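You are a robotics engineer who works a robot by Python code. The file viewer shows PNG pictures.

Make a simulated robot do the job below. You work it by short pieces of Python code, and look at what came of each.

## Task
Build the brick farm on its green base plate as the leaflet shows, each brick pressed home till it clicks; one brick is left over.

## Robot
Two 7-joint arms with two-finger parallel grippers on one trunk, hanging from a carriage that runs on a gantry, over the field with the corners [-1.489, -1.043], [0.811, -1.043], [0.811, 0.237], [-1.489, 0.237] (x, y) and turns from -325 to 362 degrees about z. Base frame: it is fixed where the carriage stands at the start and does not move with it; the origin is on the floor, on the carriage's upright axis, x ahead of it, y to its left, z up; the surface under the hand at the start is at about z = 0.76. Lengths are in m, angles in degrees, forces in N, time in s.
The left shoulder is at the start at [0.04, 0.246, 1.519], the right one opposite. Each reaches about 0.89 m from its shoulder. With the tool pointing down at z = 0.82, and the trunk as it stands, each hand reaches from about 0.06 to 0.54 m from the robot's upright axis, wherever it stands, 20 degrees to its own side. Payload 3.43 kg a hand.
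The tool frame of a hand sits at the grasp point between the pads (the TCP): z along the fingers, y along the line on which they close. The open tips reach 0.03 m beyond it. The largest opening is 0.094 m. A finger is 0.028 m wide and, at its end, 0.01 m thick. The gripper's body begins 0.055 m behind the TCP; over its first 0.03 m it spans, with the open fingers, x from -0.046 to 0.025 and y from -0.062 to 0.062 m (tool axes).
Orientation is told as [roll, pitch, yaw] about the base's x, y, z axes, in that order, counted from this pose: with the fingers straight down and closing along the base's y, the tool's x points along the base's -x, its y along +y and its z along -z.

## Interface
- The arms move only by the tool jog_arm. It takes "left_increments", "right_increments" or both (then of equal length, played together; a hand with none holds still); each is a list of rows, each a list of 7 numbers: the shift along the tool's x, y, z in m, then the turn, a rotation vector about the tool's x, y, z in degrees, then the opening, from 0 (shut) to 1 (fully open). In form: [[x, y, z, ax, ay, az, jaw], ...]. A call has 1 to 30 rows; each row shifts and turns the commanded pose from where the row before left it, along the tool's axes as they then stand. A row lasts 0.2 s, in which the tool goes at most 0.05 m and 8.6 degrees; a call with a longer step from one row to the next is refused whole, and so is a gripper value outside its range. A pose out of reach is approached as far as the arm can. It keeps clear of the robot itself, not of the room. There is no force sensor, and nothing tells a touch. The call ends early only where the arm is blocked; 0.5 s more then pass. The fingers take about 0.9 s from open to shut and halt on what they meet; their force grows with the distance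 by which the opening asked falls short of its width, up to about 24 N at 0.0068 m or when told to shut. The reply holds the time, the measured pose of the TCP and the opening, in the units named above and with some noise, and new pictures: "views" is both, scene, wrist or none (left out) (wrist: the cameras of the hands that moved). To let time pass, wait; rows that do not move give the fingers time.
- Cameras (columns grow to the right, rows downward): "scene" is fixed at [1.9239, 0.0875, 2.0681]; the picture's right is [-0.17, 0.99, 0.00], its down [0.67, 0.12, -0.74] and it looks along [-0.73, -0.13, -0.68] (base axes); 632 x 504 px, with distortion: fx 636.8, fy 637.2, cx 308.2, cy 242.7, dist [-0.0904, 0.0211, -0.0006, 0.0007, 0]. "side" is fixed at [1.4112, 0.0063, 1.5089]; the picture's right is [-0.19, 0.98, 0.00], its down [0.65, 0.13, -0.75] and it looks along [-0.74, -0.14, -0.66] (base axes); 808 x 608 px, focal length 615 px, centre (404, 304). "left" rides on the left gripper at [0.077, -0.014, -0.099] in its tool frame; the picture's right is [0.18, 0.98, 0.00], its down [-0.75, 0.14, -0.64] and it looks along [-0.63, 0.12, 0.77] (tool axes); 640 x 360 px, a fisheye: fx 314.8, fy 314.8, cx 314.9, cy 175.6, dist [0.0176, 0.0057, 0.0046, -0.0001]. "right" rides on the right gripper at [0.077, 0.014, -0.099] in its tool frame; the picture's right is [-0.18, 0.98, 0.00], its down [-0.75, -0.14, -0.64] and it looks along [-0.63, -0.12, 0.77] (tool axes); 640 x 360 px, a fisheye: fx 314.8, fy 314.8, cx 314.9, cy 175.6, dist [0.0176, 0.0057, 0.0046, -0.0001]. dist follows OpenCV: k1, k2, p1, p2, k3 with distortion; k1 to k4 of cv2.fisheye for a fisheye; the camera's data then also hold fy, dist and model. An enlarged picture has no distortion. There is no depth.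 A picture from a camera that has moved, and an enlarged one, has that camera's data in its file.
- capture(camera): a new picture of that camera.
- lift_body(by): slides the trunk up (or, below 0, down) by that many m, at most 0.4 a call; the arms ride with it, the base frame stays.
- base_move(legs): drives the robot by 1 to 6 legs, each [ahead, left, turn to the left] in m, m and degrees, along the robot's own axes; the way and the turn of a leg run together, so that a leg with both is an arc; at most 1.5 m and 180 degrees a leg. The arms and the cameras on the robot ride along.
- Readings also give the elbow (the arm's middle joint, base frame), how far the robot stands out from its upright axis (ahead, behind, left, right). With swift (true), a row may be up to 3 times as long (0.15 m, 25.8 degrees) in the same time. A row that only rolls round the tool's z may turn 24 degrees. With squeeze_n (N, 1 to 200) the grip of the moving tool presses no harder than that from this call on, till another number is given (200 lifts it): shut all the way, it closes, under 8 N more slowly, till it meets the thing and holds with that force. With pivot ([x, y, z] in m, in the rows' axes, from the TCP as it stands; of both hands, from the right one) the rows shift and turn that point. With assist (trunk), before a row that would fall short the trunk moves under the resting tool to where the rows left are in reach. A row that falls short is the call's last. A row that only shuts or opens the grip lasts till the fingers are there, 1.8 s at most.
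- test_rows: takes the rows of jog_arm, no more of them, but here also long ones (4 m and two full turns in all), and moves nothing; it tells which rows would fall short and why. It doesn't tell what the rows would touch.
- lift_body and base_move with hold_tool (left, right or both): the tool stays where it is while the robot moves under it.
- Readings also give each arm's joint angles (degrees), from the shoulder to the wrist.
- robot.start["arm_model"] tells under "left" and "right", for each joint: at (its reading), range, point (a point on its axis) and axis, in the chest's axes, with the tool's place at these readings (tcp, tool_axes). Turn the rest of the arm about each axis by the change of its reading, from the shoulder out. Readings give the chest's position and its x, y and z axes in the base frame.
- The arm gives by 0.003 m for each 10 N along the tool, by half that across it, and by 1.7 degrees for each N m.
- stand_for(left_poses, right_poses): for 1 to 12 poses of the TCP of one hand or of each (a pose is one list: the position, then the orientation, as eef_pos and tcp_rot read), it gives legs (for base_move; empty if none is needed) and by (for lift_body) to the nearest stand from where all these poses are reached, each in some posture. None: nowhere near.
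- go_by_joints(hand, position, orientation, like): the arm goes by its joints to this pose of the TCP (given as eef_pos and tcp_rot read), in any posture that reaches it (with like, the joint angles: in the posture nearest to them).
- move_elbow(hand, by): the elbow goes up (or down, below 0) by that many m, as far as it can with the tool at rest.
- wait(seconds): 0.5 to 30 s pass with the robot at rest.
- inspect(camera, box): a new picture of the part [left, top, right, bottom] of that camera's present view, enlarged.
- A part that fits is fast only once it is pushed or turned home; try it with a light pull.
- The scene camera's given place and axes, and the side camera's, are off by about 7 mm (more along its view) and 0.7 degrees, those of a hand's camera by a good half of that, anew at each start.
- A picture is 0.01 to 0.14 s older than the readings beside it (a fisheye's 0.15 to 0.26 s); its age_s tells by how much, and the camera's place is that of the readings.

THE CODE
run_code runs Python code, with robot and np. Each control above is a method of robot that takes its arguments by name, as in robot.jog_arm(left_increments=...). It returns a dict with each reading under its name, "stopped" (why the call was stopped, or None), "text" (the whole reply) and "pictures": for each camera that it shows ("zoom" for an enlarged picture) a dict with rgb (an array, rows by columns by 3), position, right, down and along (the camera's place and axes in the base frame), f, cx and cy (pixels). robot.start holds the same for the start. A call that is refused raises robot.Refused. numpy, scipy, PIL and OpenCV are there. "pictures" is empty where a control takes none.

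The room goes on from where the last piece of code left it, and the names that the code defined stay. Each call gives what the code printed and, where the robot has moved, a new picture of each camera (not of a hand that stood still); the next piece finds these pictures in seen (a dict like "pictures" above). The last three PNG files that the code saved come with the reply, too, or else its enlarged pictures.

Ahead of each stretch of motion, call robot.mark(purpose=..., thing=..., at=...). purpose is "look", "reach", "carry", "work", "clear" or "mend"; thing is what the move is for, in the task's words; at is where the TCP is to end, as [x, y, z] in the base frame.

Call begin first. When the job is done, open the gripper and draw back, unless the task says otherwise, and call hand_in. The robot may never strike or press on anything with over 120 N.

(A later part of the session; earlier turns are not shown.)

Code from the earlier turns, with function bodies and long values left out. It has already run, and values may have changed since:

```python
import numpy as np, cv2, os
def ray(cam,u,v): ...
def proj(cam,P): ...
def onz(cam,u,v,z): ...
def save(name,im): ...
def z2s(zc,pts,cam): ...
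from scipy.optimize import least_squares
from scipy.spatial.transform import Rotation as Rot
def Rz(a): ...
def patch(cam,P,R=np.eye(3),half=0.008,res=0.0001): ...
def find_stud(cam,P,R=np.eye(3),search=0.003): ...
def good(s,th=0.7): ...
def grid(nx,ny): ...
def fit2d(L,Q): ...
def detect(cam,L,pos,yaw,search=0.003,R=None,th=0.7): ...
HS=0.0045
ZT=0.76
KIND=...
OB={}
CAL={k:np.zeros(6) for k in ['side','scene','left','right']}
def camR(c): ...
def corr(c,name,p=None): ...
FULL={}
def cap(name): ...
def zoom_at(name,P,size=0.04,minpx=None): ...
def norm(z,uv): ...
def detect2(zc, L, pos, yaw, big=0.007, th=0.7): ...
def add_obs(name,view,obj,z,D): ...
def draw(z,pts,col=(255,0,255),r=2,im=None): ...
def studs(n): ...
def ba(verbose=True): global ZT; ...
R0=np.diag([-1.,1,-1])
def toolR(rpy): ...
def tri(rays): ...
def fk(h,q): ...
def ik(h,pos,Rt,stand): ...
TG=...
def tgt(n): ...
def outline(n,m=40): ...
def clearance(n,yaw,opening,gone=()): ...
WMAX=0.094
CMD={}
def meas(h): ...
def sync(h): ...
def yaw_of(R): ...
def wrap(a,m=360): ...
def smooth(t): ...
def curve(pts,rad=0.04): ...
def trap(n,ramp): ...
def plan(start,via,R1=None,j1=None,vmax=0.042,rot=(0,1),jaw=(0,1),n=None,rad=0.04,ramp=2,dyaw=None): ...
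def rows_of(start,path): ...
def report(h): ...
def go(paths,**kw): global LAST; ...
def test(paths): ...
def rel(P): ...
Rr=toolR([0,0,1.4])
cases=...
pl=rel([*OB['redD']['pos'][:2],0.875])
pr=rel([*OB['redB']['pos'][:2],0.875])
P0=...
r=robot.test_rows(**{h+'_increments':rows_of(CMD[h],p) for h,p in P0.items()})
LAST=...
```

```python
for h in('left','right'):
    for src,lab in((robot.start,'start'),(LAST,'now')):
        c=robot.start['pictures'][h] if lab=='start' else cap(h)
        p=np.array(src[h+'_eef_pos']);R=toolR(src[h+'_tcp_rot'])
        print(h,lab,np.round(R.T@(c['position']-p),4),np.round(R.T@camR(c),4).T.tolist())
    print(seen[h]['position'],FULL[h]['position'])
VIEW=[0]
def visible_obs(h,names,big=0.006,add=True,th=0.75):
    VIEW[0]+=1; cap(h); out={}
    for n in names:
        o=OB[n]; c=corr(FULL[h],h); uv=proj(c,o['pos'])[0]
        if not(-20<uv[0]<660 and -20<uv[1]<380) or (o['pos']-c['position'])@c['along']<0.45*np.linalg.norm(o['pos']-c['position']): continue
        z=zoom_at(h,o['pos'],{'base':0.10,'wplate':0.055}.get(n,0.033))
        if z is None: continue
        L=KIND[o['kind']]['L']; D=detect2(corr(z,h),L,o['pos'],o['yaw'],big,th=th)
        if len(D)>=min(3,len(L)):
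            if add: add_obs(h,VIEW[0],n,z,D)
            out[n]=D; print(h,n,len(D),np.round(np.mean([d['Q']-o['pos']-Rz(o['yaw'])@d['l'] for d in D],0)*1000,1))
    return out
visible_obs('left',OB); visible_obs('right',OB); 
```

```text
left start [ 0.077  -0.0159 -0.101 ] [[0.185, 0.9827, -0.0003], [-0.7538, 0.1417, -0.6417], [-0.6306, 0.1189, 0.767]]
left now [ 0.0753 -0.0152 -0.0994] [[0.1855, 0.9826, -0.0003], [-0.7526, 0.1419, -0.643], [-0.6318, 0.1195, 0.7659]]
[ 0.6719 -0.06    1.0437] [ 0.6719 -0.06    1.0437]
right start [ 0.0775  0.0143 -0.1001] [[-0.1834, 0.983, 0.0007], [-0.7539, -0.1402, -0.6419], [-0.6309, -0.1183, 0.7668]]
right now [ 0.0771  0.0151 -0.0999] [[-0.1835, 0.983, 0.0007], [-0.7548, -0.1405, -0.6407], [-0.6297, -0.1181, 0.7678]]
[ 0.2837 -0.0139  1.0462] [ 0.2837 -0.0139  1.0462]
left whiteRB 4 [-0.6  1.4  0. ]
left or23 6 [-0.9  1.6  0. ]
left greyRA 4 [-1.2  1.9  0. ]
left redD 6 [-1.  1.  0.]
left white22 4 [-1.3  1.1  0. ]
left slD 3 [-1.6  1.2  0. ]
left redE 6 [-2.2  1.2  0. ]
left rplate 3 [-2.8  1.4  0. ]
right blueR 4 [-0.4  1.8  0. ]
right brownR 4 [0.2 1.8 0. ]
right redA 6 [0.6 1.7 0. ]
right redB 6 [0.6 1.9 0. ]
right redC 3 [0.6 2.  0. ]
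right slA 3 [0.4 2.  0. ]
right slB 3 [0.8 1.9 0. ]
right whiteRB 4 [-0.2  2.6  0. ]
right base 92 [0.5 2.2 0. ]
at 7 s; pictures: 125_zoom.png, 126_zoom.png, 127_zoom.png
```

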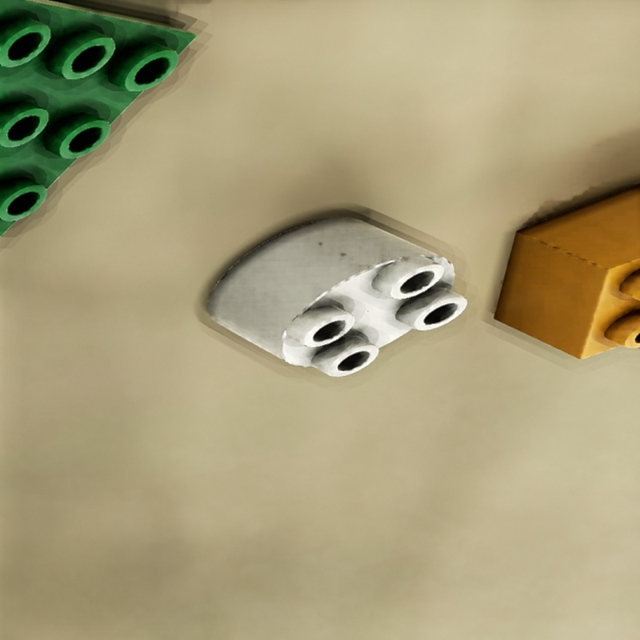

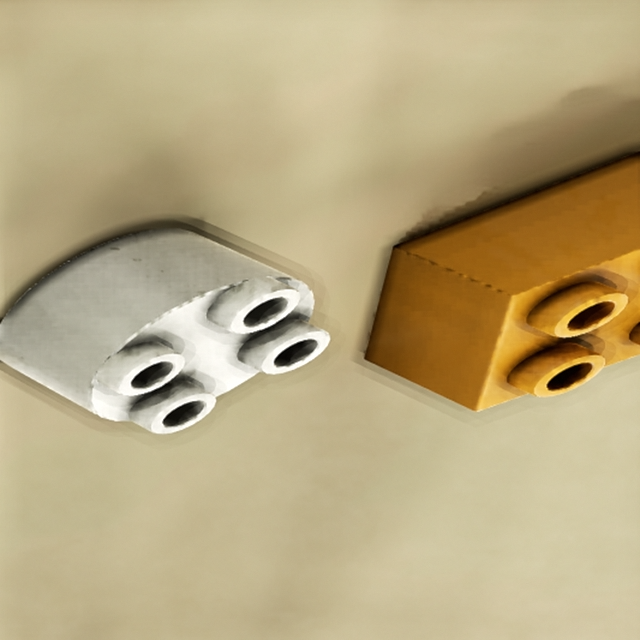

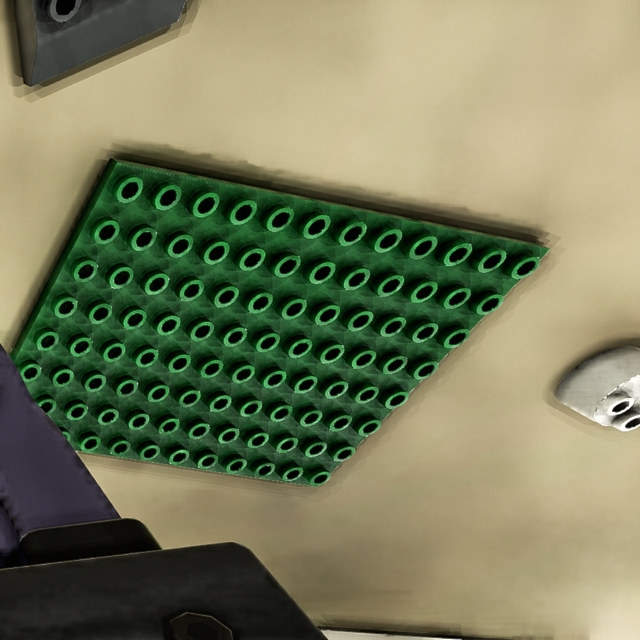

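```python
ba()
PAIRS={'left':[],'right':[]}
def pair(h,src=None,c=None):
    src=LAST if src is None else src; c=FULL[h] if c is None else c
    p=np.array(src[h+'_eef_pos']);R=toolR(src[h+'_tcp_rot']); PAIRS[h].append((R.T@(c['position']-p),R.T@camR(c)))
for h in PAIRS: pair(h,robot.start,robot.start['pictures'][h]); pair(h)
robot.mark(purpose='reach',thing='first two red 2x3 bricks',at=[0.746,-0.079,0.875])
LAST=robot.lift_body(by=-0.07); print(LAST['text'])
visible_obs('left',OB,0.004); visible_obs('right',OB,0.004)
for h in PAIRS: pair(h)
ba()
save('a.png',np.hstack([FULL['left']['rgb'],FULL['right']['rgb']]))
```

```text
side [ 1.74 -0.21 -1.83] [-0.244  0.061  0.397] sd [1.62 1.33 1.17]
scene [-2.22 -3.02 -2.27] [0.037 0.016 0.055] sd [2.55 1.39 1.27]
left [ 2.8  -1.79 -3.6 ] [ 0.225 -0.452  0.18 ] sd [0.51 1.2  1.36]
right [-0.09  2.65  8.5 ] [-0.322 -0.066 -0.016] sd [0.47 1.2  1.39]
ZT 0.760212676486119 0.001694958717310183 dH 0.012742047157007833 3.01071266933599e-05
base [ 0.4938 -0.1987] -18.05 [0.44 0.43]
blue23 [ 0.885  -0.0423] 93.89 [0.51 0.71]
blueR [ 0.0335 -0.0925] 109.85 [0.48 1.04]
brownR [ 0.1195 -0.1115] 71.85 [0.46 0.9 ]
greyRA [ 0.8141 -0.2617] 121.36 [0.48 0.61]
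greyRB [ 0.9379 -0.231 ] 100.37 [0.46 0.79]
lime [ 0.6648 -0.0533] 56.97 [0.49 0.45]
or22 [ 0.9526 -0.0415] 92.12 [0.51 0.81]
or23 [ 0.7488 -0.238 ] 118.08 [0.46 0.53]
redA [ 0.2165 -0.1896] 96.59 [0.45 0.75]
redB [ 0.2615 -0.0995] 91.39 [0.46 0.69]
redC [ 0.255  -0.0385] 90.53 [0.5 0.7]
redD [ 0.7356 -0.0967] 63.54 [0.47 0.51]
redE [ 0.9615 -0.0909] 88.51 [0.47 0.83]
rplate [ 1.0272 -0.1184] 112.49 [0.46 0.93]
slA [ 0.1835 -0.0623] -73.59 [0.49 0.8 ]
slB [ 0.2939 -0.1661] 98.01 [0.44 0.64]
slC [ 0.4047 -0.057 ] -74.56 [0.5  0.51]
slD [ 0.8788 -0.1181] -10.21 [0.46 0.7 ]
white22 [ 0.8056 -0.0973] 63.83 [0.47 0.6 ]
whiteRA [ 0.329  -0.0553] 98.09 [0.5 0.6]
whiteRB [ 0.6732 -0.2406] 49.0 [0.46 0.46]
wplate [ 0.0971 -0.2595] 109.02 [0.48 0.94]
rms mm {'side': [0.04, 0.03, 0.02, 0.04, 0.03, 0.05, 0.03, 0.03, 0.02, 0.05, 0.05, 0.03, 0.04, 0.04, 0.03, 0.02, 0.01, 0.03, 0.03, 0.03, 0.03, 0.02, 0.04], 'scene': [0.08, 0.07, 0.09, 0.09, 0.11, 0.09, 0.09, 0.04, 0.08, 0.05, 0.05, 0.1, 0.07, 0.08, 0.04, 0.04, 0.05, 0.03, 0.06, 0.07, 0.03, 0.06, 0.09], 'left': [0.04, 0.05, 0.05, 0.04, 0.02, 0.03, 0.01, 0.01, 0.01, 0.01, 0.02, 0.04], 'right': [0.05, 0.04, 0.05, 0.02, 0.02, 0.08, 0.03, 0.06, 0.02, 0.03, 0.03, 0.05]}
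views {('left', 0): [0.07, -0.35, 0.01, 0.06, 0.01, -0.0], ('left', 1): [-0.0, 0.3, -0.09, -0.05, -0.03, 0.01], ('right', 0): [0.05, 0.24, -0.06, 0.05, -0.03, -0.03], ('right', 2): [-0.05, -0.17, 0.21, -0.07, 0.03, 0.02]}
time_s: 8.6
left_eef_pos: [0.7465, -0.0783, 0.8758]
left_tcp_rot: [0.0, 0.1, -25.5]
left_width: 0.0485
left_joint angles: [-32.8, -1.0, -7.7, 114.6, 31.8, -80.7, 38.0]
left_elbow: [0.7468, 0.2627, 1.1486]
right_eef_pos: [0.2722, -0.0912, 0.8757]
right_tcp_rot: [-0.2, 0.1, -87.7]
right_width: 0.0621
right_joint angles: [-33.8, 1.1, -2.1, 115.4, 3.1, -81.7, -2.0]
right_elbow: [0.2543, 0.2606, 1.1483]
trunk travel left (down, up): [-0.682, 0.099]
robot x, y, heading: [0.5115, 0.1437, -89.1]
stands out: [0.28, 0.187, 0.304, 0.306]
chest position: [0.5102, 0.1436, 1.4484]
chest axes: [[0.0182, -0.9998, 0.0], [0.9998, 0.0182, -0.0001], [0.0001, 0.0, 1.0]]
left whiteRB 4 [0.3 1.4 0. ]
left or23 6 [-0.2  1.3  0. ]
left greyRA 4 [-0.5  1.4  0. ]
left redD 6 [0.1 0.5 0. ]
left white22 4 [-0.2  0.4  0. ]
left slD 3 [-0.5  0.4  0. ]
right blueR 4 [2.7 1.4 0. ]
right brownR 4 [2.2 1.3 0. ]
right redA 4 [1.3 1.6 0. ]
right redB 6 [1.3 1.  0. ]
right redC 3 [1.3 0.7 0. ]
right slA 3 [1.7 1.  0. ]
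right slB 3 [1.1 1.2 0. ]
right slC 3 [0.9 0.5 0. ]
right whiteRA 3 [1.  0.6 0. ]
right base 88 [0.3 0.9 0. ]
side [ 1.27  0.13 -1.94] [-0.245  0.07   0.405] sd [1.55 1.31 1.16]
scene [-2.78 -2.69 -2.36] [0.036 0.025 0.063] sd [2.44 1.36 1.25]
left [ 2.62 -1.47 -3.41] [ 0.228 -0.479  0.161] sd [0.45 1.17 1.35]
right [-0.13  2.91  8.65] [-0.366 -0.075 -0.045] sd [0.43 1.18 1.38]
ZT 0.7600193575106409 0.0016896572608358317 dH 0.012751256778138332 2.7067923087375414e-05
base [ 0.4942 -0.1989] -18.06 [0.4  0.39]
blue23 [ 0.8854 -0.0426] 93.88 [0.46 0.67]
blueR [ 0.0339 -0.0926] 109.8 [0.43 0.99]
brownR [ 0.1199 -0.1117] 71.86 [0.41 0.85]
greyRA [ 0.8144 -0.262 ] 121.34 [0.43 0.57]
greyRB [ 0.9383 -0.2313] 100.36 [0.42 0.75]
lime [ 0.6652 -0.0535] 56.96 [0.45 0.41]
or22 [ 0.953  -0.0418] 92.11 [0.47 0.77]
or23 [ 0.7492 -0.2382] 118.08 [0.41 0.49]
redA [ 0.2169 -0.1897] 96.59 [0.4 0.7]
redB [ 0.2619 -0.0996] 91.37 [0.41 0.64]
redC [ 0.2554 -0.0386] 90.51 [0.46 0.65]
redD [ 0.736 -0.097] 63.53 [0.42 0.48]
redE [ 0.9619 -0.0912] 88.5 [0.43 0.78]
rplate [ 1.0276 -0.1187] 112.48 [0.42 0.88]
slA [ 0.1839 -0.0624] -73.61 [0.44 0.75]
slB [ 0.2944 -0.1663] 98.01 [0.4 0.6]
slC [ 0.4051 -0.0572] -74.61 [0.45 0.46]
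slD [ 0.8792 -0.1184] -10.22 [0.42 0.66]
white22 [ 0.806  -0.0976] 63.82 [0.42 0.56]
whiteRA [ 0.3294 -0.0555] 98.09 [0.45 0.55]
whiteRB [ 0.6736 -0.2408] 49.0 [0.41 0.42]
wplate [ 0.0975 -0.2596] 109.01 [0.43 0.88]
rms mm {'side': [0.04, 0.03, 0.02, 0.04, 0.03, 0.05, 0.04, 0.05, 0.02, 0.05, 0.05, 0.03, 0.04, 0.04, 0.03, 0.02, 0.01, 0.03, 0.03, 0.03, 0.03, 0.02, 0.04], 'scene': [0.08, 0.08, 0.1, 0.09, 0.11, 0.09, 0.09, 0.05, 0.07, 0.05, 0.05, 0.1, 0.07, 0.08, 0.04, 0.04, 0.04, 0.03, 0.06, 0.07, 0.03, 0.06, 0.09], 'left': [0.04, 0.05, 0.05, 0.04, 0.02, 0.03, 0.01, 0.01, 0.01, 0.01, 0.02, 0.04, 0.02, 0.02, 0.02, 0.01, 0.01, 0.02], 'right': [0.05, 0.03, 0.05, 0.01, 0.02, 0.08, 0.03, 0.06, 0.01, 0.03, 0.03, 0.05, 0.04, 0.04, 0.02, 0.02, 0.02, 0.05, 0.08, 0.03, 0.01, 0.04]}
views {('left', 0): [0.02, -0.49, 0.22, 0.06, 0.03, 0.02], ('left', 1): [0.07, 0.23, 0.15, -0.05, -0.01, 0.04], ('left', 3): [-0.03, 0.19, -0.48, 0.0, -0.04, -0.06], ('right', 0): [0.06, 0.13, 0.03, 0.08, -0.04, 0.0], ('right', 2): [0.42, -0.49, 0.29, -0.02, 0.03, 0.06], ('right', 4): [-0.5, 0.42, -0.16, -0.07, 0.01, -0.07]}
at 9 s; pictures: scene, right, left, side, a.png
```

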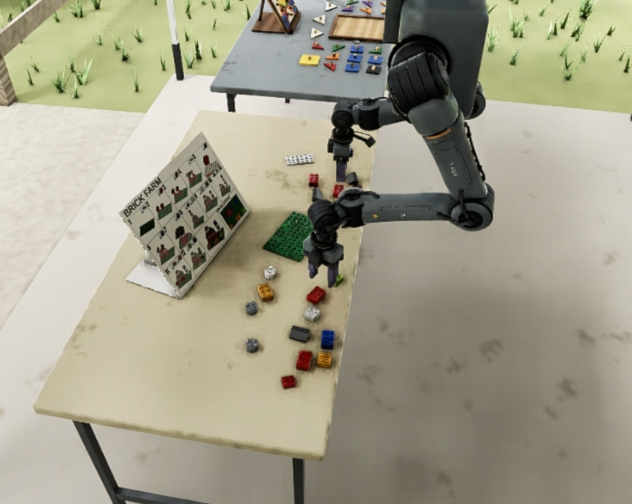

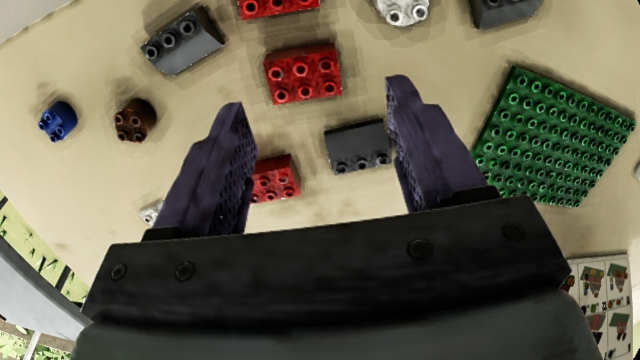

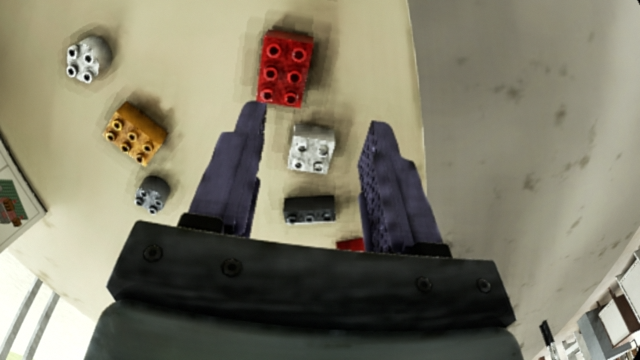

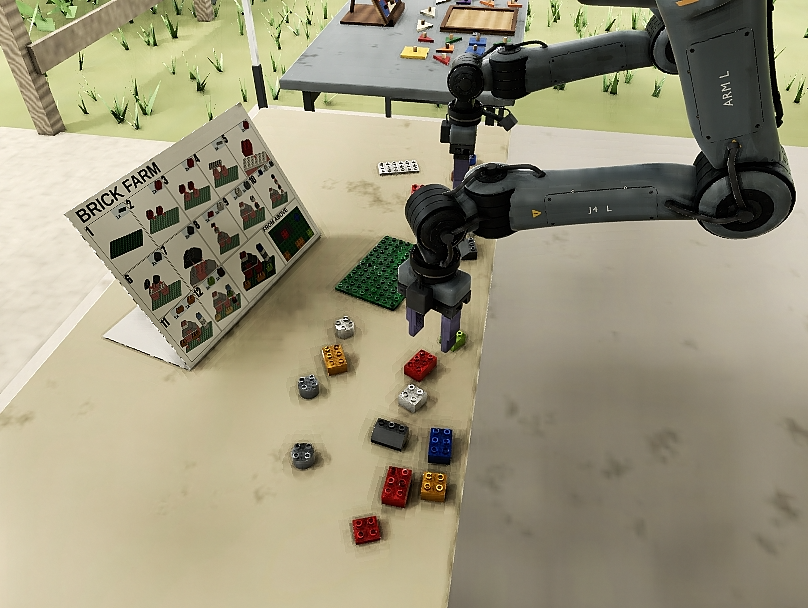

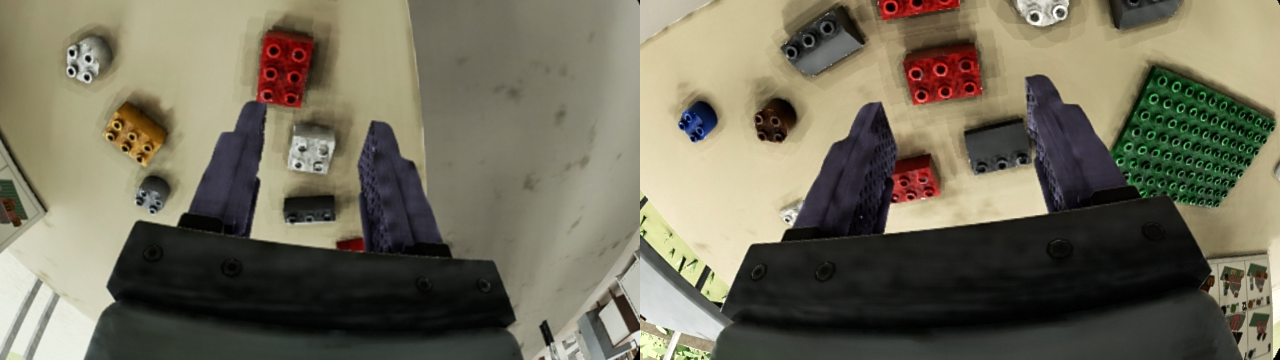

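```python
def locate(h,names=None,big=0.003,verbose=True,th=0.75,minpts=8):
    """true pose of the hand camera from the studs of things that stand still"""
    cap(h); c=corr(FULL[h],h); X=[];xy=[];used={}
    for n in (names or [k for k in OB if not OB[k].get('moved')]):
        o=OB[n]; uv=proj(c,o['pos'])[0]; d=o['pos']-c['position']
        if n!='base' and(not(0<uv[0]<640 and 0<uv[1]<260) or d@c['along']<0.5*np.linalg.norm(d)): continue
        if n=='base' and d@c['along']<0.4*np.linalg.norm(d): continue
        z=zoom_at(h,o['pos'],{'base':0.10,'wplate':0.055}.get(n,0.033))
        if z is None: continue
        D=detect2(corr(z,h),KIND[o['kind']]['L'],o['pos'],o['yaw'],big,th=th)
        if len(D)>=2:
            used[n]=len(D)
            for d in D: X.append(o['pos']+Rz(o['yaw'])@d['l']); xy.append(norm(z,d['uv']))
    return solve_cam(h,X,xy,used,verbose)
def solve_cam(h,X,xy,used,verbose=True):
    c=corr(FULL[h],h); X=np.array(X).reshape(-1,3);xy=np.array(xy).reshape(-1,2); C0=c['position'];Rc=camR(c)
    def f(p):
        k=(X-C0-Rc@p[:3])@(Rc@Rot.from_rotvec(p[3:]).as_matrix())
        return np.r_[((k[:,:2]/k[:,2:]-xy)*k[:,2:]).ravel()/0.00008,p[:3]/0.0008,p[3:]/np.radians(0.12)]
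    s=least_squares(f,np.zeros(6),x_scale=0.001,loss='soft_l1',f_scale=2); p=s.x
    if verbose: print(h,'located',used,'rms mm',round(np.sqrt((s.fun[:-6]**2).mean())*0.08,3) if len(X) else None,'shift',np.round(Rc@p[:3]*1000,2),np.round(np.degrees(Rc@p[3:]),2))
    TRUE[h]=(C0+Rc@p[:3],Rc@Rot.from_rotvec(p[3:]).as_matrix()); return TRUE[h]
TRUE={}
def withpose(z,CR):
    d=dict(z); d['position']=CR[0]; d['right'],d['down'],d['along']=CR[1].T; return d
def mount(h):
    t=np.mean([a for a,b in PAIRS[h]],0); R=Rot.from_matrix([b for a,b in PAIRS[h]]).mean().as_matrix()
    t=0.5*t+0.5*np.array([0.077,-0.014 if h=='left' else 0.014,-0.099])
    return t+R@CAL[h][:3],R@Rot.from_rotvec(CAL[h][3:]).as_matrix()
MNT={h:mount(h) for h in('left','right')}
def tool_true(h):
    C,Rc=TRUE[h]; t,Rm=MNT[h]; R=Rc@Rm.T; return C-R@t,R
TIPZ={}
for h in('left','right'):
    locate(h); p,R=tool_true(h); print(h,np.round(p,4),np.round(Rot.from_matrix(R@R0).as_euler('xyz',degrees=True),2),MNT[h][0])
    w=LAST[h+'_width']; row=[]
    for s in(-1,1):
        pts=np.array([[x,s*(w/2+0.0017),0.03] for x in(-0.013,0.013)])@R.T+p
        z=withpose(zoom_at(h,pts.mean(0),0.015),TRUE[h]); TIPZ[h,s]=z; row.append(draw(z,pts,r=2)); print(proj(z,pts))
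    save(f'tip_{h}.png',np.hstack(row))
cap('side'); p,R=tool_true('left'); w=LAST['left_width']
pts=np.array([[x,s*(w/2+0.0017),0.03] for x in(-0.013,0.013) for s in(-1,1)])@R.T+p
z=corr(zoom_at('side',pts.mean(0),0.02),'side'); TIPZ['side']=z; print(proj(z,pts)); save('tip_side.png',cv2.resize(draw(z,pts,r=1)[150:450,200:600],None,fx=3,fy=3,interpolation=cv2.INTER_CUBIC))
```

```text
left located {'whiteRB': 4, 'or23': 6, 'greyRA': 4, 'redD': 6, 'white22': 4, 'slD': 3} rms mm 0.015 shift [-0.12  0.06  0.53] [-0.07  0.03  0.01]
left [ 0.7464 -0.0789  0.8756] [ -0.09   0.14 -25.49] [ 0.08032559 -0.01274728 -0.10102304]
[[326.87789358 494.97550931]
 [353.75462312 142.78006996]]
[[253.66786236 481.97620907]
 [364.2196275  150.96668019]]
right located {'blueR': 4, 'brownR': 4, 'redA': 4, 'redB': 6, 'slA': 3, 'slB': 3, 'slC': 3, 'whiteRA': 3, 'base': 88} rms mm 0.039 shift [-0.51 -0.16  0.43] [-0.06  0.05  0.05]
right [ 0.2718 -0.0913  0.8773] [-2.000e-01  6.000e-02 -8.768e+01] [ 0.06953227  0.01272527 -0.09485569]
[[410.25062535 488.44298874]
 [275.79700729 135.40122606]]
[[312.9042235  511.49488688]
 [298.93261756 126.8841132 ]]
[[288.67419032 292.80493916]
 [458.198738   379.12425515]
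 [347.11928141 235.64691641]
 [515.26077696 319.12823643]]
at 9 s; pictures: tip_left.png, tip_right.png, tip_side.png
```

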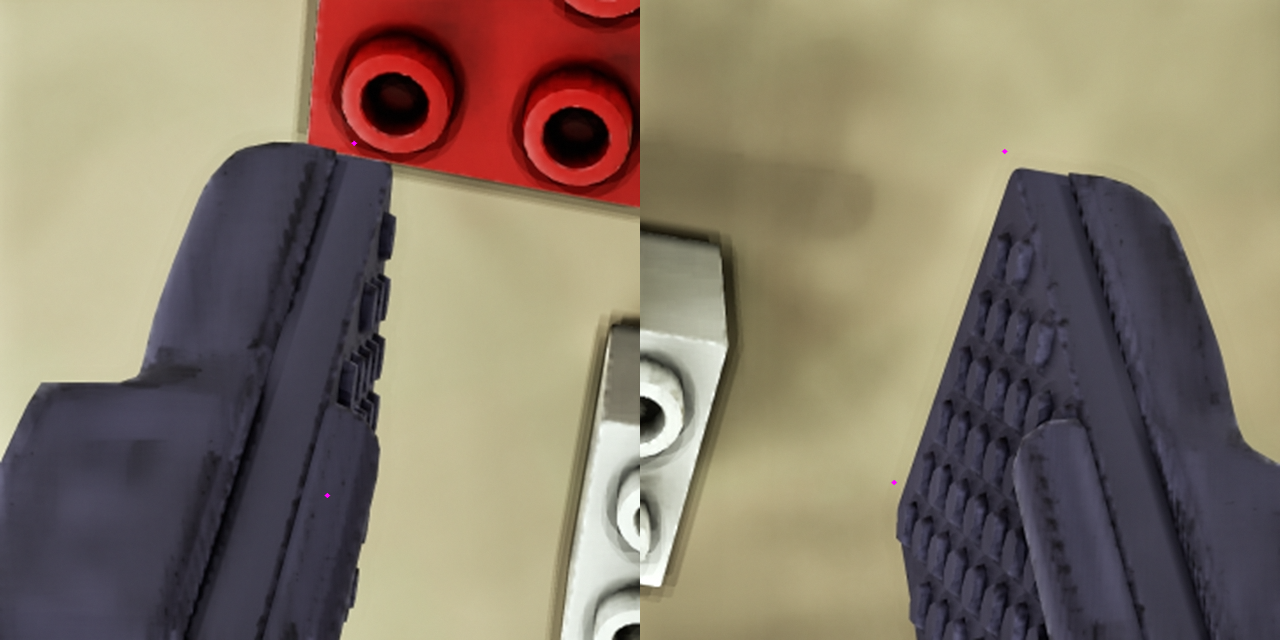

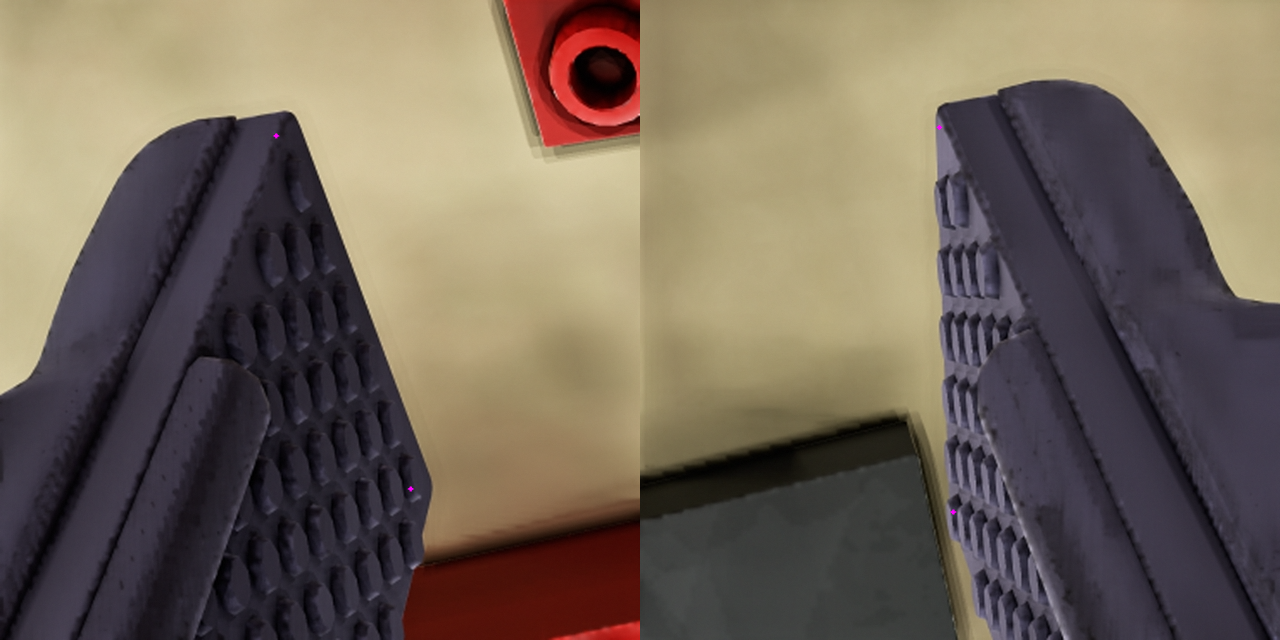

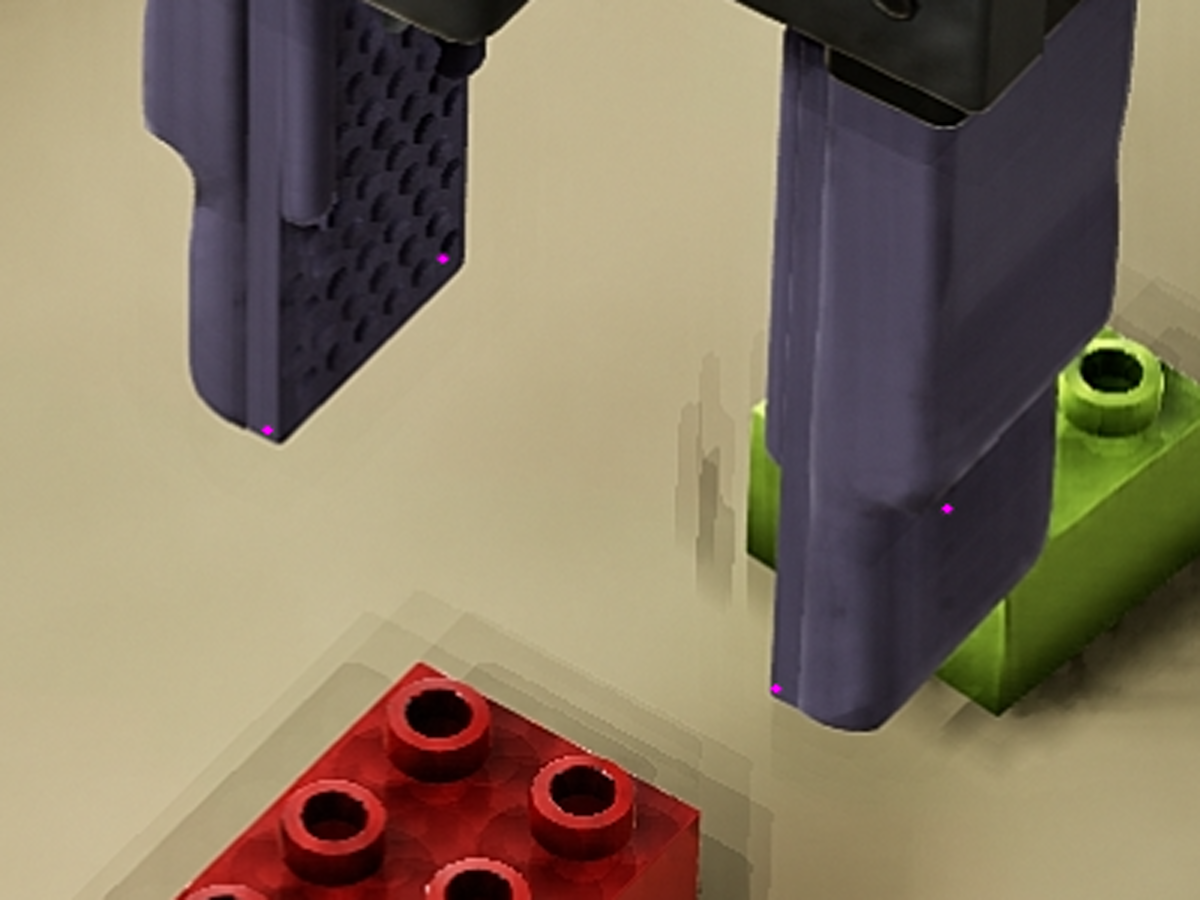

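```python
picks=[('left',('left',-1),1,-1,(393,166)),('left',('left',1),1,1,(376,168)),('left',('left',1),-1,1,(256,512)),
('right',('right',-1),1,-1,(292,111)),('right',('right',-1),-1,-1,(433,485)),('right',('right',1),1,1,(297,106)),
('left','side',-1,-1,(293.3,298.3)),('left','side',1,-1,(355,238.3)),('left','side',-1,1,(457.3,382.3))]
TT={h:tool_true(h) for h in('left','right')}
def f(x):
    out=[]
    for h,k,sx,sy,uv in picks:
        p,R=TT[h]; d=x[:3] if h=='left' else x[3:6]
        P=p+R@(d+[sx*x[6],sy*(LAST[h+'_width']/2+x[7]),0.03])
        out+=list((proj(TIPZ[k],P)[0]-uv)/(1.0 if k=='side' else 3))
    return np.r_[out,x[:6]/0.003]
s=least_squares(f,np.r_[np.zeros(6),0.013,0.001],x_scale=0.001); print(np.round(s.x*1000,2),np.round(s.fun,1),np.round(1000*np.sqrt(np.diag(np.linalg.inv(s.jac.T@s.jac))),2))
FOFF={'left':s.x[:3],'right':s.x[3:6]}
```

```text
[-1.15  1.67 -0.94  0.93  0.77 -0.56 13.61  0.76] [ 0.5 -0.3 -0.3  0.   0.9 -0.1  0.3  0.1 -0.2  0.2 -0.1 -0.2 -0.3  0.1
 -0.7 -0.  -0.4 -0.4 -0.4  0.6 -0.3  0.3  0.3 -0.2] [0.11 0.09 0.16 0.28 0.12 0.51 0.09 0.09]
at 9 s; pictures: none, as the robot has not moved
```

```python
for h in MNT: MNT[h]=(MNT[h][0]-FOFF[h],MNT[h][1])
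def sync_true(h):
    p,R=tool_true(h); 
    print(h,'true-cmd mm',np.round((p-CMD[h]['p'])*1000,2),'deg',np.round(np.degrees(Rot.from_matrix(R@CMD[h]['R'].T).as_rotvec()),2))
    CMD[h]=dict(p=p,R=R,j=CMD[h]['j'])
for h in MNT: sync_true(h)
def L3(p): return [float(round(x,4)) for x in p]
def jawrow(last,j): return [dict(p=last['p'],R=last['R'],j=j)]
HELD={}
def grasp(n,h,yaw,width,tip=0.008,off=(0,0),thing=None):
    o=OB[n]; P=np.r_[o['pos'][:2],ZT+tip+0.03]+Rz(o['yaw'])@[*off,0]
    robot.mark(purpose='reach',thing=thing or n,at=L3(P))
    path=plan(CMD[h],[P+[0,0,min(0.035,0.6*(CMD[h]['p'][2]-P[2]))],P],toolR([0,0,yaw]),rot=(0,0.6),vmax=0.025)
    path+=jawrow(path[-1],path[-1]['j'])+jawrow(path[-1],max(0,(width-0.010)/WMAX))
    go({h:path}); o['moved']=True
    R=CMD[h]['R']; HELD[h]=dict(n=n,p=R.T@(o['pos']-CMD[h]['p']),R=R.T@Rz(o['yaw']),width=width)
def inhand(h,verbose=True,th=0.65):
    """pose of the held brick (centre of its stud tops) in the tool frame"""
    H=HELD[h]; n=H['n']; L=KIND[OB[n]['kind']]['L']; cap(h); t,Rm=MNT[h]
    c=corr(FULL[h],h); Rw=camR(c)@Rm.T; pw=c['position']-Rw@t
    z=zoom_at(h,pw+Rw@H['p'],0.052 if n=='wplate' else 0.03); zt=withpose(z,(t,Rm))
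    p,R=H['p'].copy(),H['R'].copy()
    for srch in(0.004,0.002):
        D=detect(zt,L,p,0,srch,R=R,th=th)
        if len(D)<2: print('few studs',len(D)); save('held.png',draw(zt,p+L@R.T)); return None
        l=np.array([d['l'] for d in D]); xy=np.array([norm(z,d['uv']) for d in D])
        def f(x):
            k=(H['p']+x[:3]+l@(Rot.from_rotvec(x[3:]).as_matrix()@H['R']).T-t)@Rm
            return np.r_[((k[:,:2]/k[:,2:]-xy)*k[:,2:]).ravel()/0.00004,x[:3]/0.0012,x[3:]/np.radians([0.7,0.7,2])]
        s=least_squares(f,np.zeros(6),x_scale=0.001,loss='soft_l1',f_scale=2); x=s.x
        p=H['p']+x[:3]; R=Rot.from_rotvec(x[3:]).as_matrix()@H['R']
    sd=np.sqrt(np.diag(np.linalg.inv(s.jac.T@s.jac)))
    if verbose: print('in hand',n,len(D),'p mm',np.round(p*1000,2),'change',np.round(x[:3]*1000,2),np.round(np.degrees(x[3:]),2),'up in tool',np.round(np.degrees(R[:2,2]),2),'rms',round(np.sqrt((s.fun[:-6]**2).mean())*0.04,3),'sd',np.round(sd[:3]*1000,2),np.round(np.degrees(sd[3:]),2))
    H['p'],H['R']=p,R; save('held.png',draw(zt,p+L@R.T)); return p,R
def held_world(h):
    p,R=tool_true(h); H=HELD[h]; return p+R@H['p'],R@H['R']
def eul(R): return np.round(Rot.from_matrix(R).as_euler('xyz',degrees=True),2)
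grasp('redD','left',OB['redD']['yaw']-90,0.032,thing='red 2x3 brick (step 2, left wall)')
locate('left'); pair('left'); p,R=tool_true('left'); print('true-cmd',np.round((p-CMD['left']['p'])*1000,2),eul(R@CMD['left']['R'].T))
inhand('left'); p,R=held_world('left'); print(np.round((p-OB['redD']['pos'])*1000,2),eul(R))
```

```text
left true-cmd mm [ 521.01 -312.21  -68.5 ] deg [ -0.15   0.12 -89.05]
right true-cmd mm [ 42.41 149.4  -67.19] deg [ -0.12   0.2  -89.1 ]
left t 10.8 pos [ 0.7358 -0.0965  0.7963] rot [0.1, 0.2, -26.5] w 0.0304 meas-cmd mm [-0.2  0.5 -1.7] deg [ 0.18  0.13 -0.03] q [-25.9, -8.9, -0.8, 97.1, 24.4, -69.5, 36.3]
left located {'whiteRB': 4, 'or23': 4} rms mm 0.02 shift [-0.26 -0.29  0.17] [0.01 0.04 0.03]
true-cmd [ 0.08 -0.17 -1.14] [ 0.03  0.19 -0.1 ]
in hand redD 6 p mm [-0.28 -0.21 13.69] change [-0.28 -0.21 -0.61] [ 0.07 -0.73  0.06] up in tool [0.73 0.07] rms 0.058 sd [0.18 0.04 0.26] [0.23 0.22 0.08]
[ 0.19 -0.48 -0.53] [-0.55  0.13 63.38]
at 11 s; pictures: scene, left, side, held.png
```

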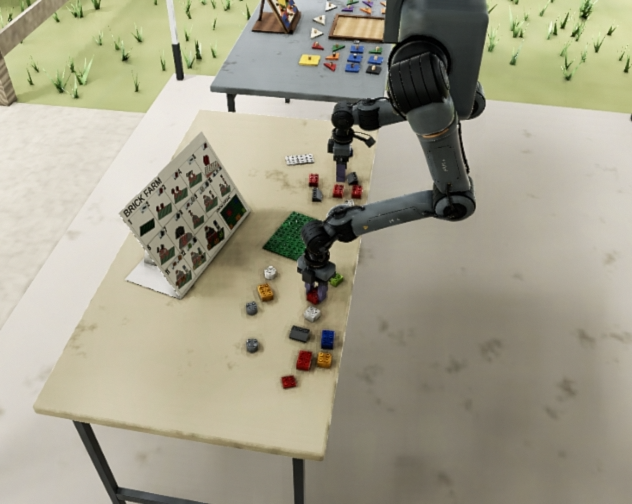

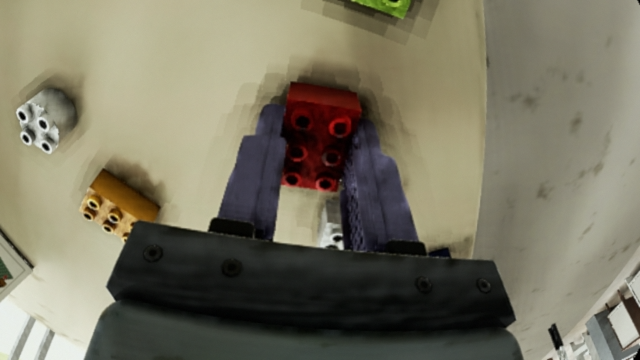

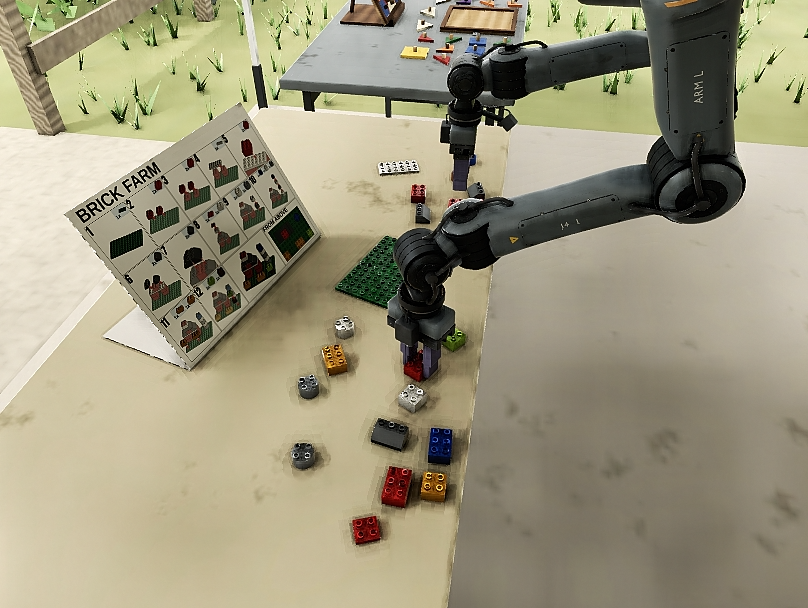

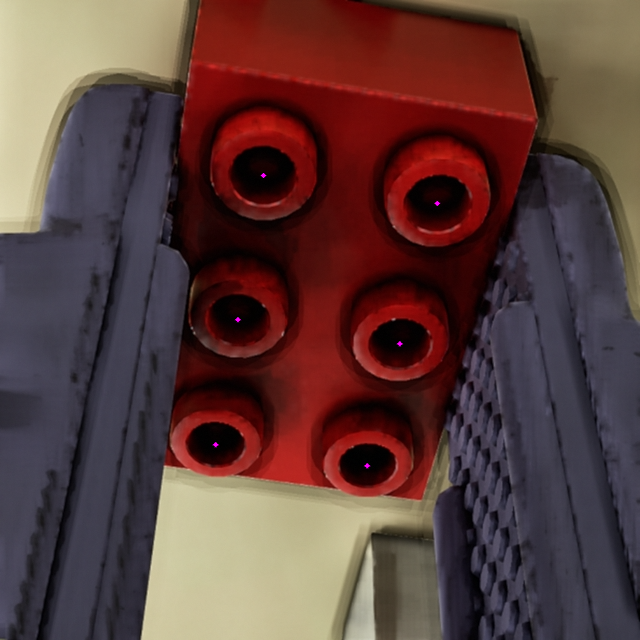

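```python
def inhand(h,sp=(0.001,0.001,0.0004),sr=(0.3,0.3,1.5),th=0.6,srchs=(0.004,0.0015)):
    H=HELD[h]; n=H['n']; L=KIND[OB[n]['kind']]['L']; cap(h); t,Rm=MNT[h]
    c=corr(FULL[h],h); Rw=camR(c)@Rm.T; pw=c['position']-Rw@t
    z=zoom_at(h,pw+Rw@H['p'],0.052 if n=='wplate' else 0.032); zt=withpose(z,(t,Rm)); H['z']=zt
    p,R=H['p'].copy(),H['R'].copy()
    for srch in srchs:
        D=detect(zt,L,p,0,srch,R=R,th=th)
        if len(D)<2: print('few studs',len(D)); save('held.png',draw(zt,p+L@R.T)); return None
        l=np.array([d['l'] for d in D]); xy=np.array([norm(z,d['uv']) for d in D])
        def f(x):
            k=(H['p']+x[:3]+l@(Rot.from_rotvec(x[3:]).as_matrix()@H['R']).T-t)@Rm
            return np.r_[((k[:,:2]/k[:,2:]-xy)*k[:,2:]).ravel()/0.0001,x[:3]/sp,x[3:]/np.radians(sr)]
        s=least_squares(f,np.zeros(6),x_scale=0.001,loss='soft_l1',f_scale=2); x=s.x
        p=H['p']+x[:3]; R=Rot.from_rotvec(x[3:]).as_matrix()@H['R']
    print('in hand',n,len(D),'p mm',np.round(p*1000,2),'change',np.round(x[:3]*1000,2),np.round(np.degrees(x[3:]),2),'up in tool',np.round(np.degrees(R[:2,2]),2),'rms',round(np.sqrt((s.fun[:-6]**2).mean())*0.1,3))
    H['p'],H['R']=p,R; save('held.png',draw(zt,p+L@R.T)); return p,R
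def after_grasp(h,names=None):
    locate(h,names); pair(h); p,R=tool_true(h); H=HELD[h]; o=OB[H['n']]
    print('true-cmd',np.round((p-CMD[h]['p'])*1000,2),eul(R@CMD[h]['R'].T))
    H['p']=R.T@(o['pos']-p); H['R']=R.T@Rz(o['yaw'])
    inhand(h,sp=(0.001,0.001,0.00015),sr=(0.15,0.15,2))
def target(n): 
    return tgt(n),Rz(OB['base']['yaw']+TG[n]['yaw'])
def tool_for(h,dz=0.0,yaw=None):
    """tool pose that puts the held brick on its place (+dz); the symmetric turn nearest to yaw"""
    H=HELD[h]; n=H['n']; P,Rt=target(n); k=OB[n]['kind']; step={'slp':360,'b23':180,'p63':180}.get(k,90)
    yaw=yaw_of(CMD[h]['R']) if yaw is None else yaw
    c=[Rz(a)@Rt@H['R'].T for a in range(0,360,step)]; R=min(c,key=lambda R:abs(wrap(yaw_of(R)-yaw)))
    return P+[0,0,dz]-R@H['p'],R
def carry(h,yaw,zc=None,hover=0.009,thing=None,dyaw=None,via=(),rot=(0.15,0.85)):
    P,R=tool_for(h,hover,yaw); p0=CMD[h]['p']; zc=max(p0[2]+0.05,P[2]+0.035) if zc is None else zc
    robot.mark(purpose='carry',thing=thing or HELD[h]['n'],at=L3(P))
    path=plan(CMD[h],[[*p0[:2],zc],*via,[*P[:2],zc],P],R,rot=rot,dyaw=dyaw,rad=0.05)
    r=robot.test_rows(**{h+'_increments':rows_of(CMD[h],path[:30])})
    print(len(path),'rows',r['text'],'yaw',round(yaw_of(CMD[h]['R']),1),'->',round(yaw_of(R),1))
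    if 'short' in r['text']: raise RuntimeError('reach')
    go({h:path})
def aim(h,names=None):
    locate(h,names); pair(h); inhand(h); p,R=tool_true(h); P,Rt=tool_for(h)
    e=P-p; dR=Rt@R.T
    print('true-cmd',np.round((p-CMD[h]['p'])*1000,2),'| to go mm',np.round(e*1000,2),'deg',eul(dR))
    return e,dR
after_grasp('left')
carry('left',-108,thing='red 2x3 brick (step 2, left wall)')
e,dR=aim('left',['base'])
```

```text
left located {'whiteRB': 4, 'or23': 4} rms mm 0.02 shift [-0.26 -0.3   0.16] [0.01 0.04 0.03]
true-cmd [ 0.08 -0.17 -1.14] [ 0.03  0.19 -0.09]
in hand redD 6 p mm [ 0.08 -0.26 13.18] change [-0.02 -0.39  0.03] [ 0.02 -0.04  0.14] up in tool [ 0.23 -0.04] rms 0.07
15 rows every row is in reach yaw -26.5 -> -108.0
left t 14.2 pos [ 0.5455 -0.2422  0.8103] rot [-0.2, 0.4, -108.1] w 0.0303 meas-cmd mm [-2.3 -0.5 -2. ] deg [ 0.22  0.1  -0.08] q [4.6, -3.9, -31.5, 70.6, 3.4, -76.9, 9.2]
left located {'base': 75} rms mm 0.047 shift [-1.71  1.57 -0.96] [ 0.18 -0.14  0.  ]
in hand redD 6 p mm [-0.04 -0.25 13.26] change [-0.13  0.01  0.07] [ 0.03 -0.26 -0.21] up in tool [ 0.48 -0.01] rms 0.087
true-cmd [-2.08 -0.49 -1.2 ] | to go mm [ 2.08  0.56 -7.73] deg [-0.04 -0.02 -0.13]
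at 14 s; pictures: scene, left, side, held.png
```

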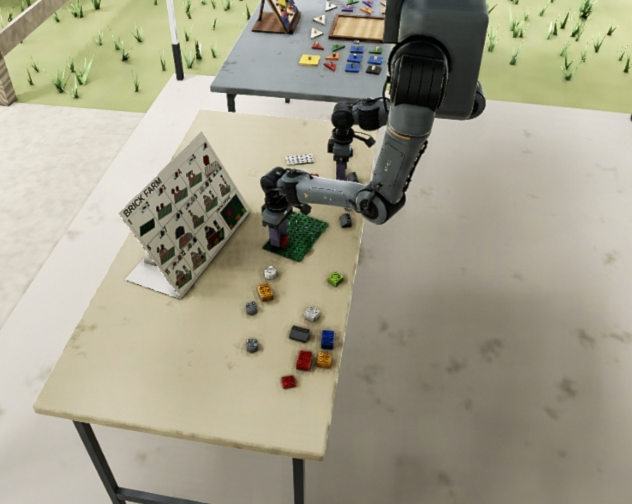

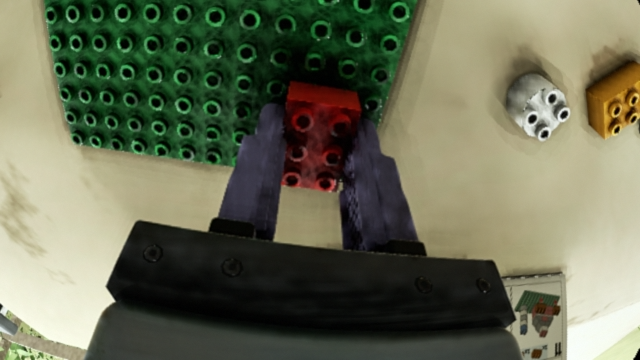

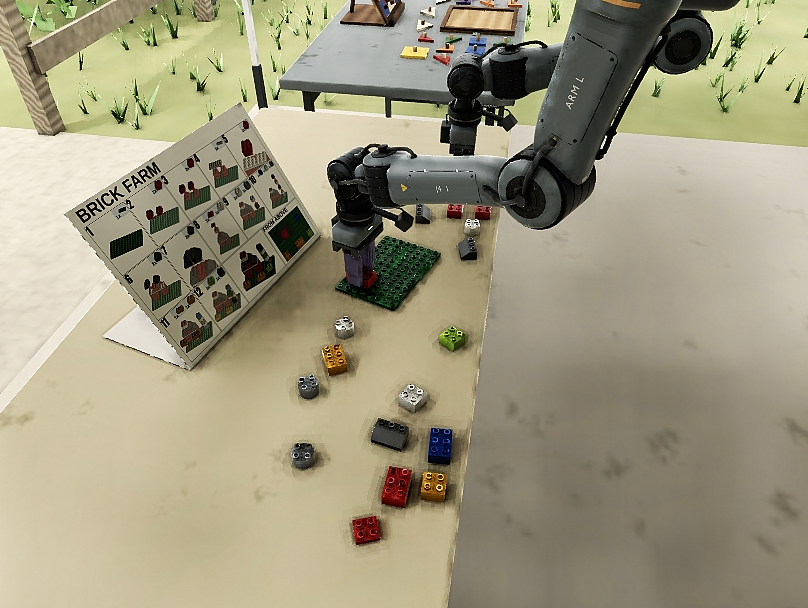

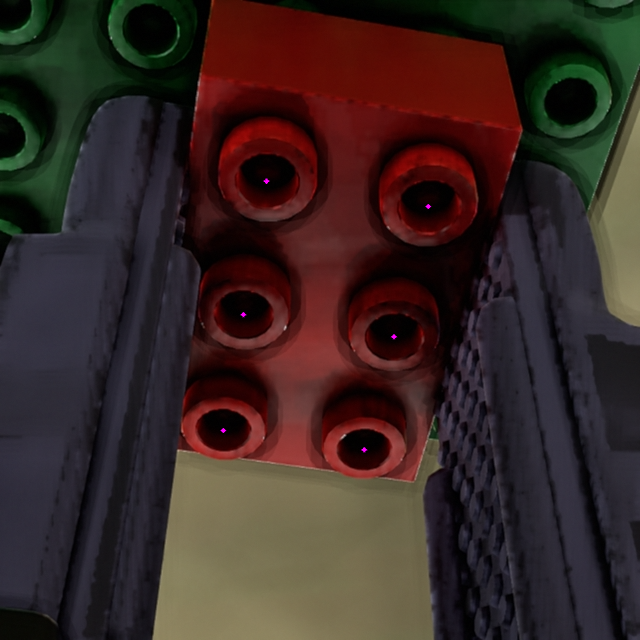

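```python
def wire(kind,P,R):
    nx,ny=KIND[kind]['n']; h=KIND[kind]['h']; a,b=nx*0.008-0.0001,ny*0.008-0.0001; E=[]
    if kind=='rnd':
        t=np.linspace(0,2*np.pi,37)
        for z in(-HS,-HS-h): E.append(np.c_[a*np.cos(t),a*np.sin(t),z+0*t])
    else:
        a2=0 if kind=='slp' else a
        E.append([[-a,-b,-HS],[a2,-b,-HS],[a2,b,-HS],[-a,b,-HS],[-a,-b,-HS]])
        E.append([[-a,-b,-HS-h],[a,-b,-HS-h],[a,b,-HS-h],[-a,b,-HS-h],[-a,-b,-HS-h]])
    return [np.array(e)@R.T+P for e in E]
def overlay(z,items,col=(0,255,255),scale=1):
    im=cv2.resize(z['rgb'],None,fx=scale,fy=scale,interpolation=cv2.INTER_CUBIC)
    for kind,P,R in items:
        for e in wire(kind,P,R): cv2.polylines(im,[np.round(((proj(z,e)+0.5)*scale-0.5)*16).astype(np.int32)],False,col,1,cv2.LINE_AA,4)
    return im
def sideview(P,items=(),name='side.png',cam='side'):
    cap(cam); z=corr(zoom_at(cam,P,0.03),cam); uv=proj(z,P)[0]*2; 
    a=overlay(z,items,scale=2); b=overlay(z,[],scale=2)
    x0=int(np.clip(uv[0]-330,0,a.shape[1]-660)); y0=int(np.clip(uv[1]-300,0,a.shape[0]-660))
    save(name,np.hstack([255*(b[y0:y0+660,x0:x0+660]/255.)**0.7,a[y0:y0+660,x0:x0+660]])); return z
p,R=held_world('left'); sideview(p,[('b23',p,R)],'s0.png')
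def lower(h,e,dR,over=0.0,thing=None):
    c=CMD[h]; P=c['p']+e; R=dR@c['R']
    robot.mark(purpose='carry',thing=thing or HELD[h]['n'],at=L3(P))
    path=[dict(p=c['p']+[e[0],e[1],0.15*e[2]],R=R,j=c['j']),dict(p=c['p']+[e[0],e[1],0.4*e[2]],R=R,j=c['j']),dict(p=c['p']+[e[0],e[1],0.7*e[2]],R=R,j=c['j']),dict(p=P-[0,0,over],R=R,j=c['j'])]
    go({h:path}); HELD[h]['seat']=P.copy()
lower('left',e,dR,0.001,'red 2x3 brick (step 2, left wall)')
e,dR=aim('left',['base']); p,R=held_world('left'); sideview(p,[('b23',p,R)],'s1.png')
```

```text
left t 15.2 pos [ 0.5501 -0.2431  0.8069] rot [-0.3, 0.2, -108.2] w 0.0304 meas-cmd mm [ 0.2 -1.9  3.3] deg [ 0.1   0.27 -0.05] q [4.4, -3.9, -30.8, 70.0, 3.0, -76.0, 8.9]
left located {'base': 74} rms mm 0.047 shift [-1.33  2.6  -1.27] [-0.01 -0.09  0.02]
in hand redD 6 p mm [-0.1  -0.21 13.3 ] change [-0.05  0.04  0.05] [-0.01 -0.1   0.1 ] up in tool [ 0.58 -0.02] rms 0.057
true-cmd [-0.8  -0.8   3.96] | to go mm [-1.31  0.35 -4.11] deg [ 0.27 -0.29 -0.04]
at 15 s; pictures: scene, left, side, s0.png, held.png, s1.png
```

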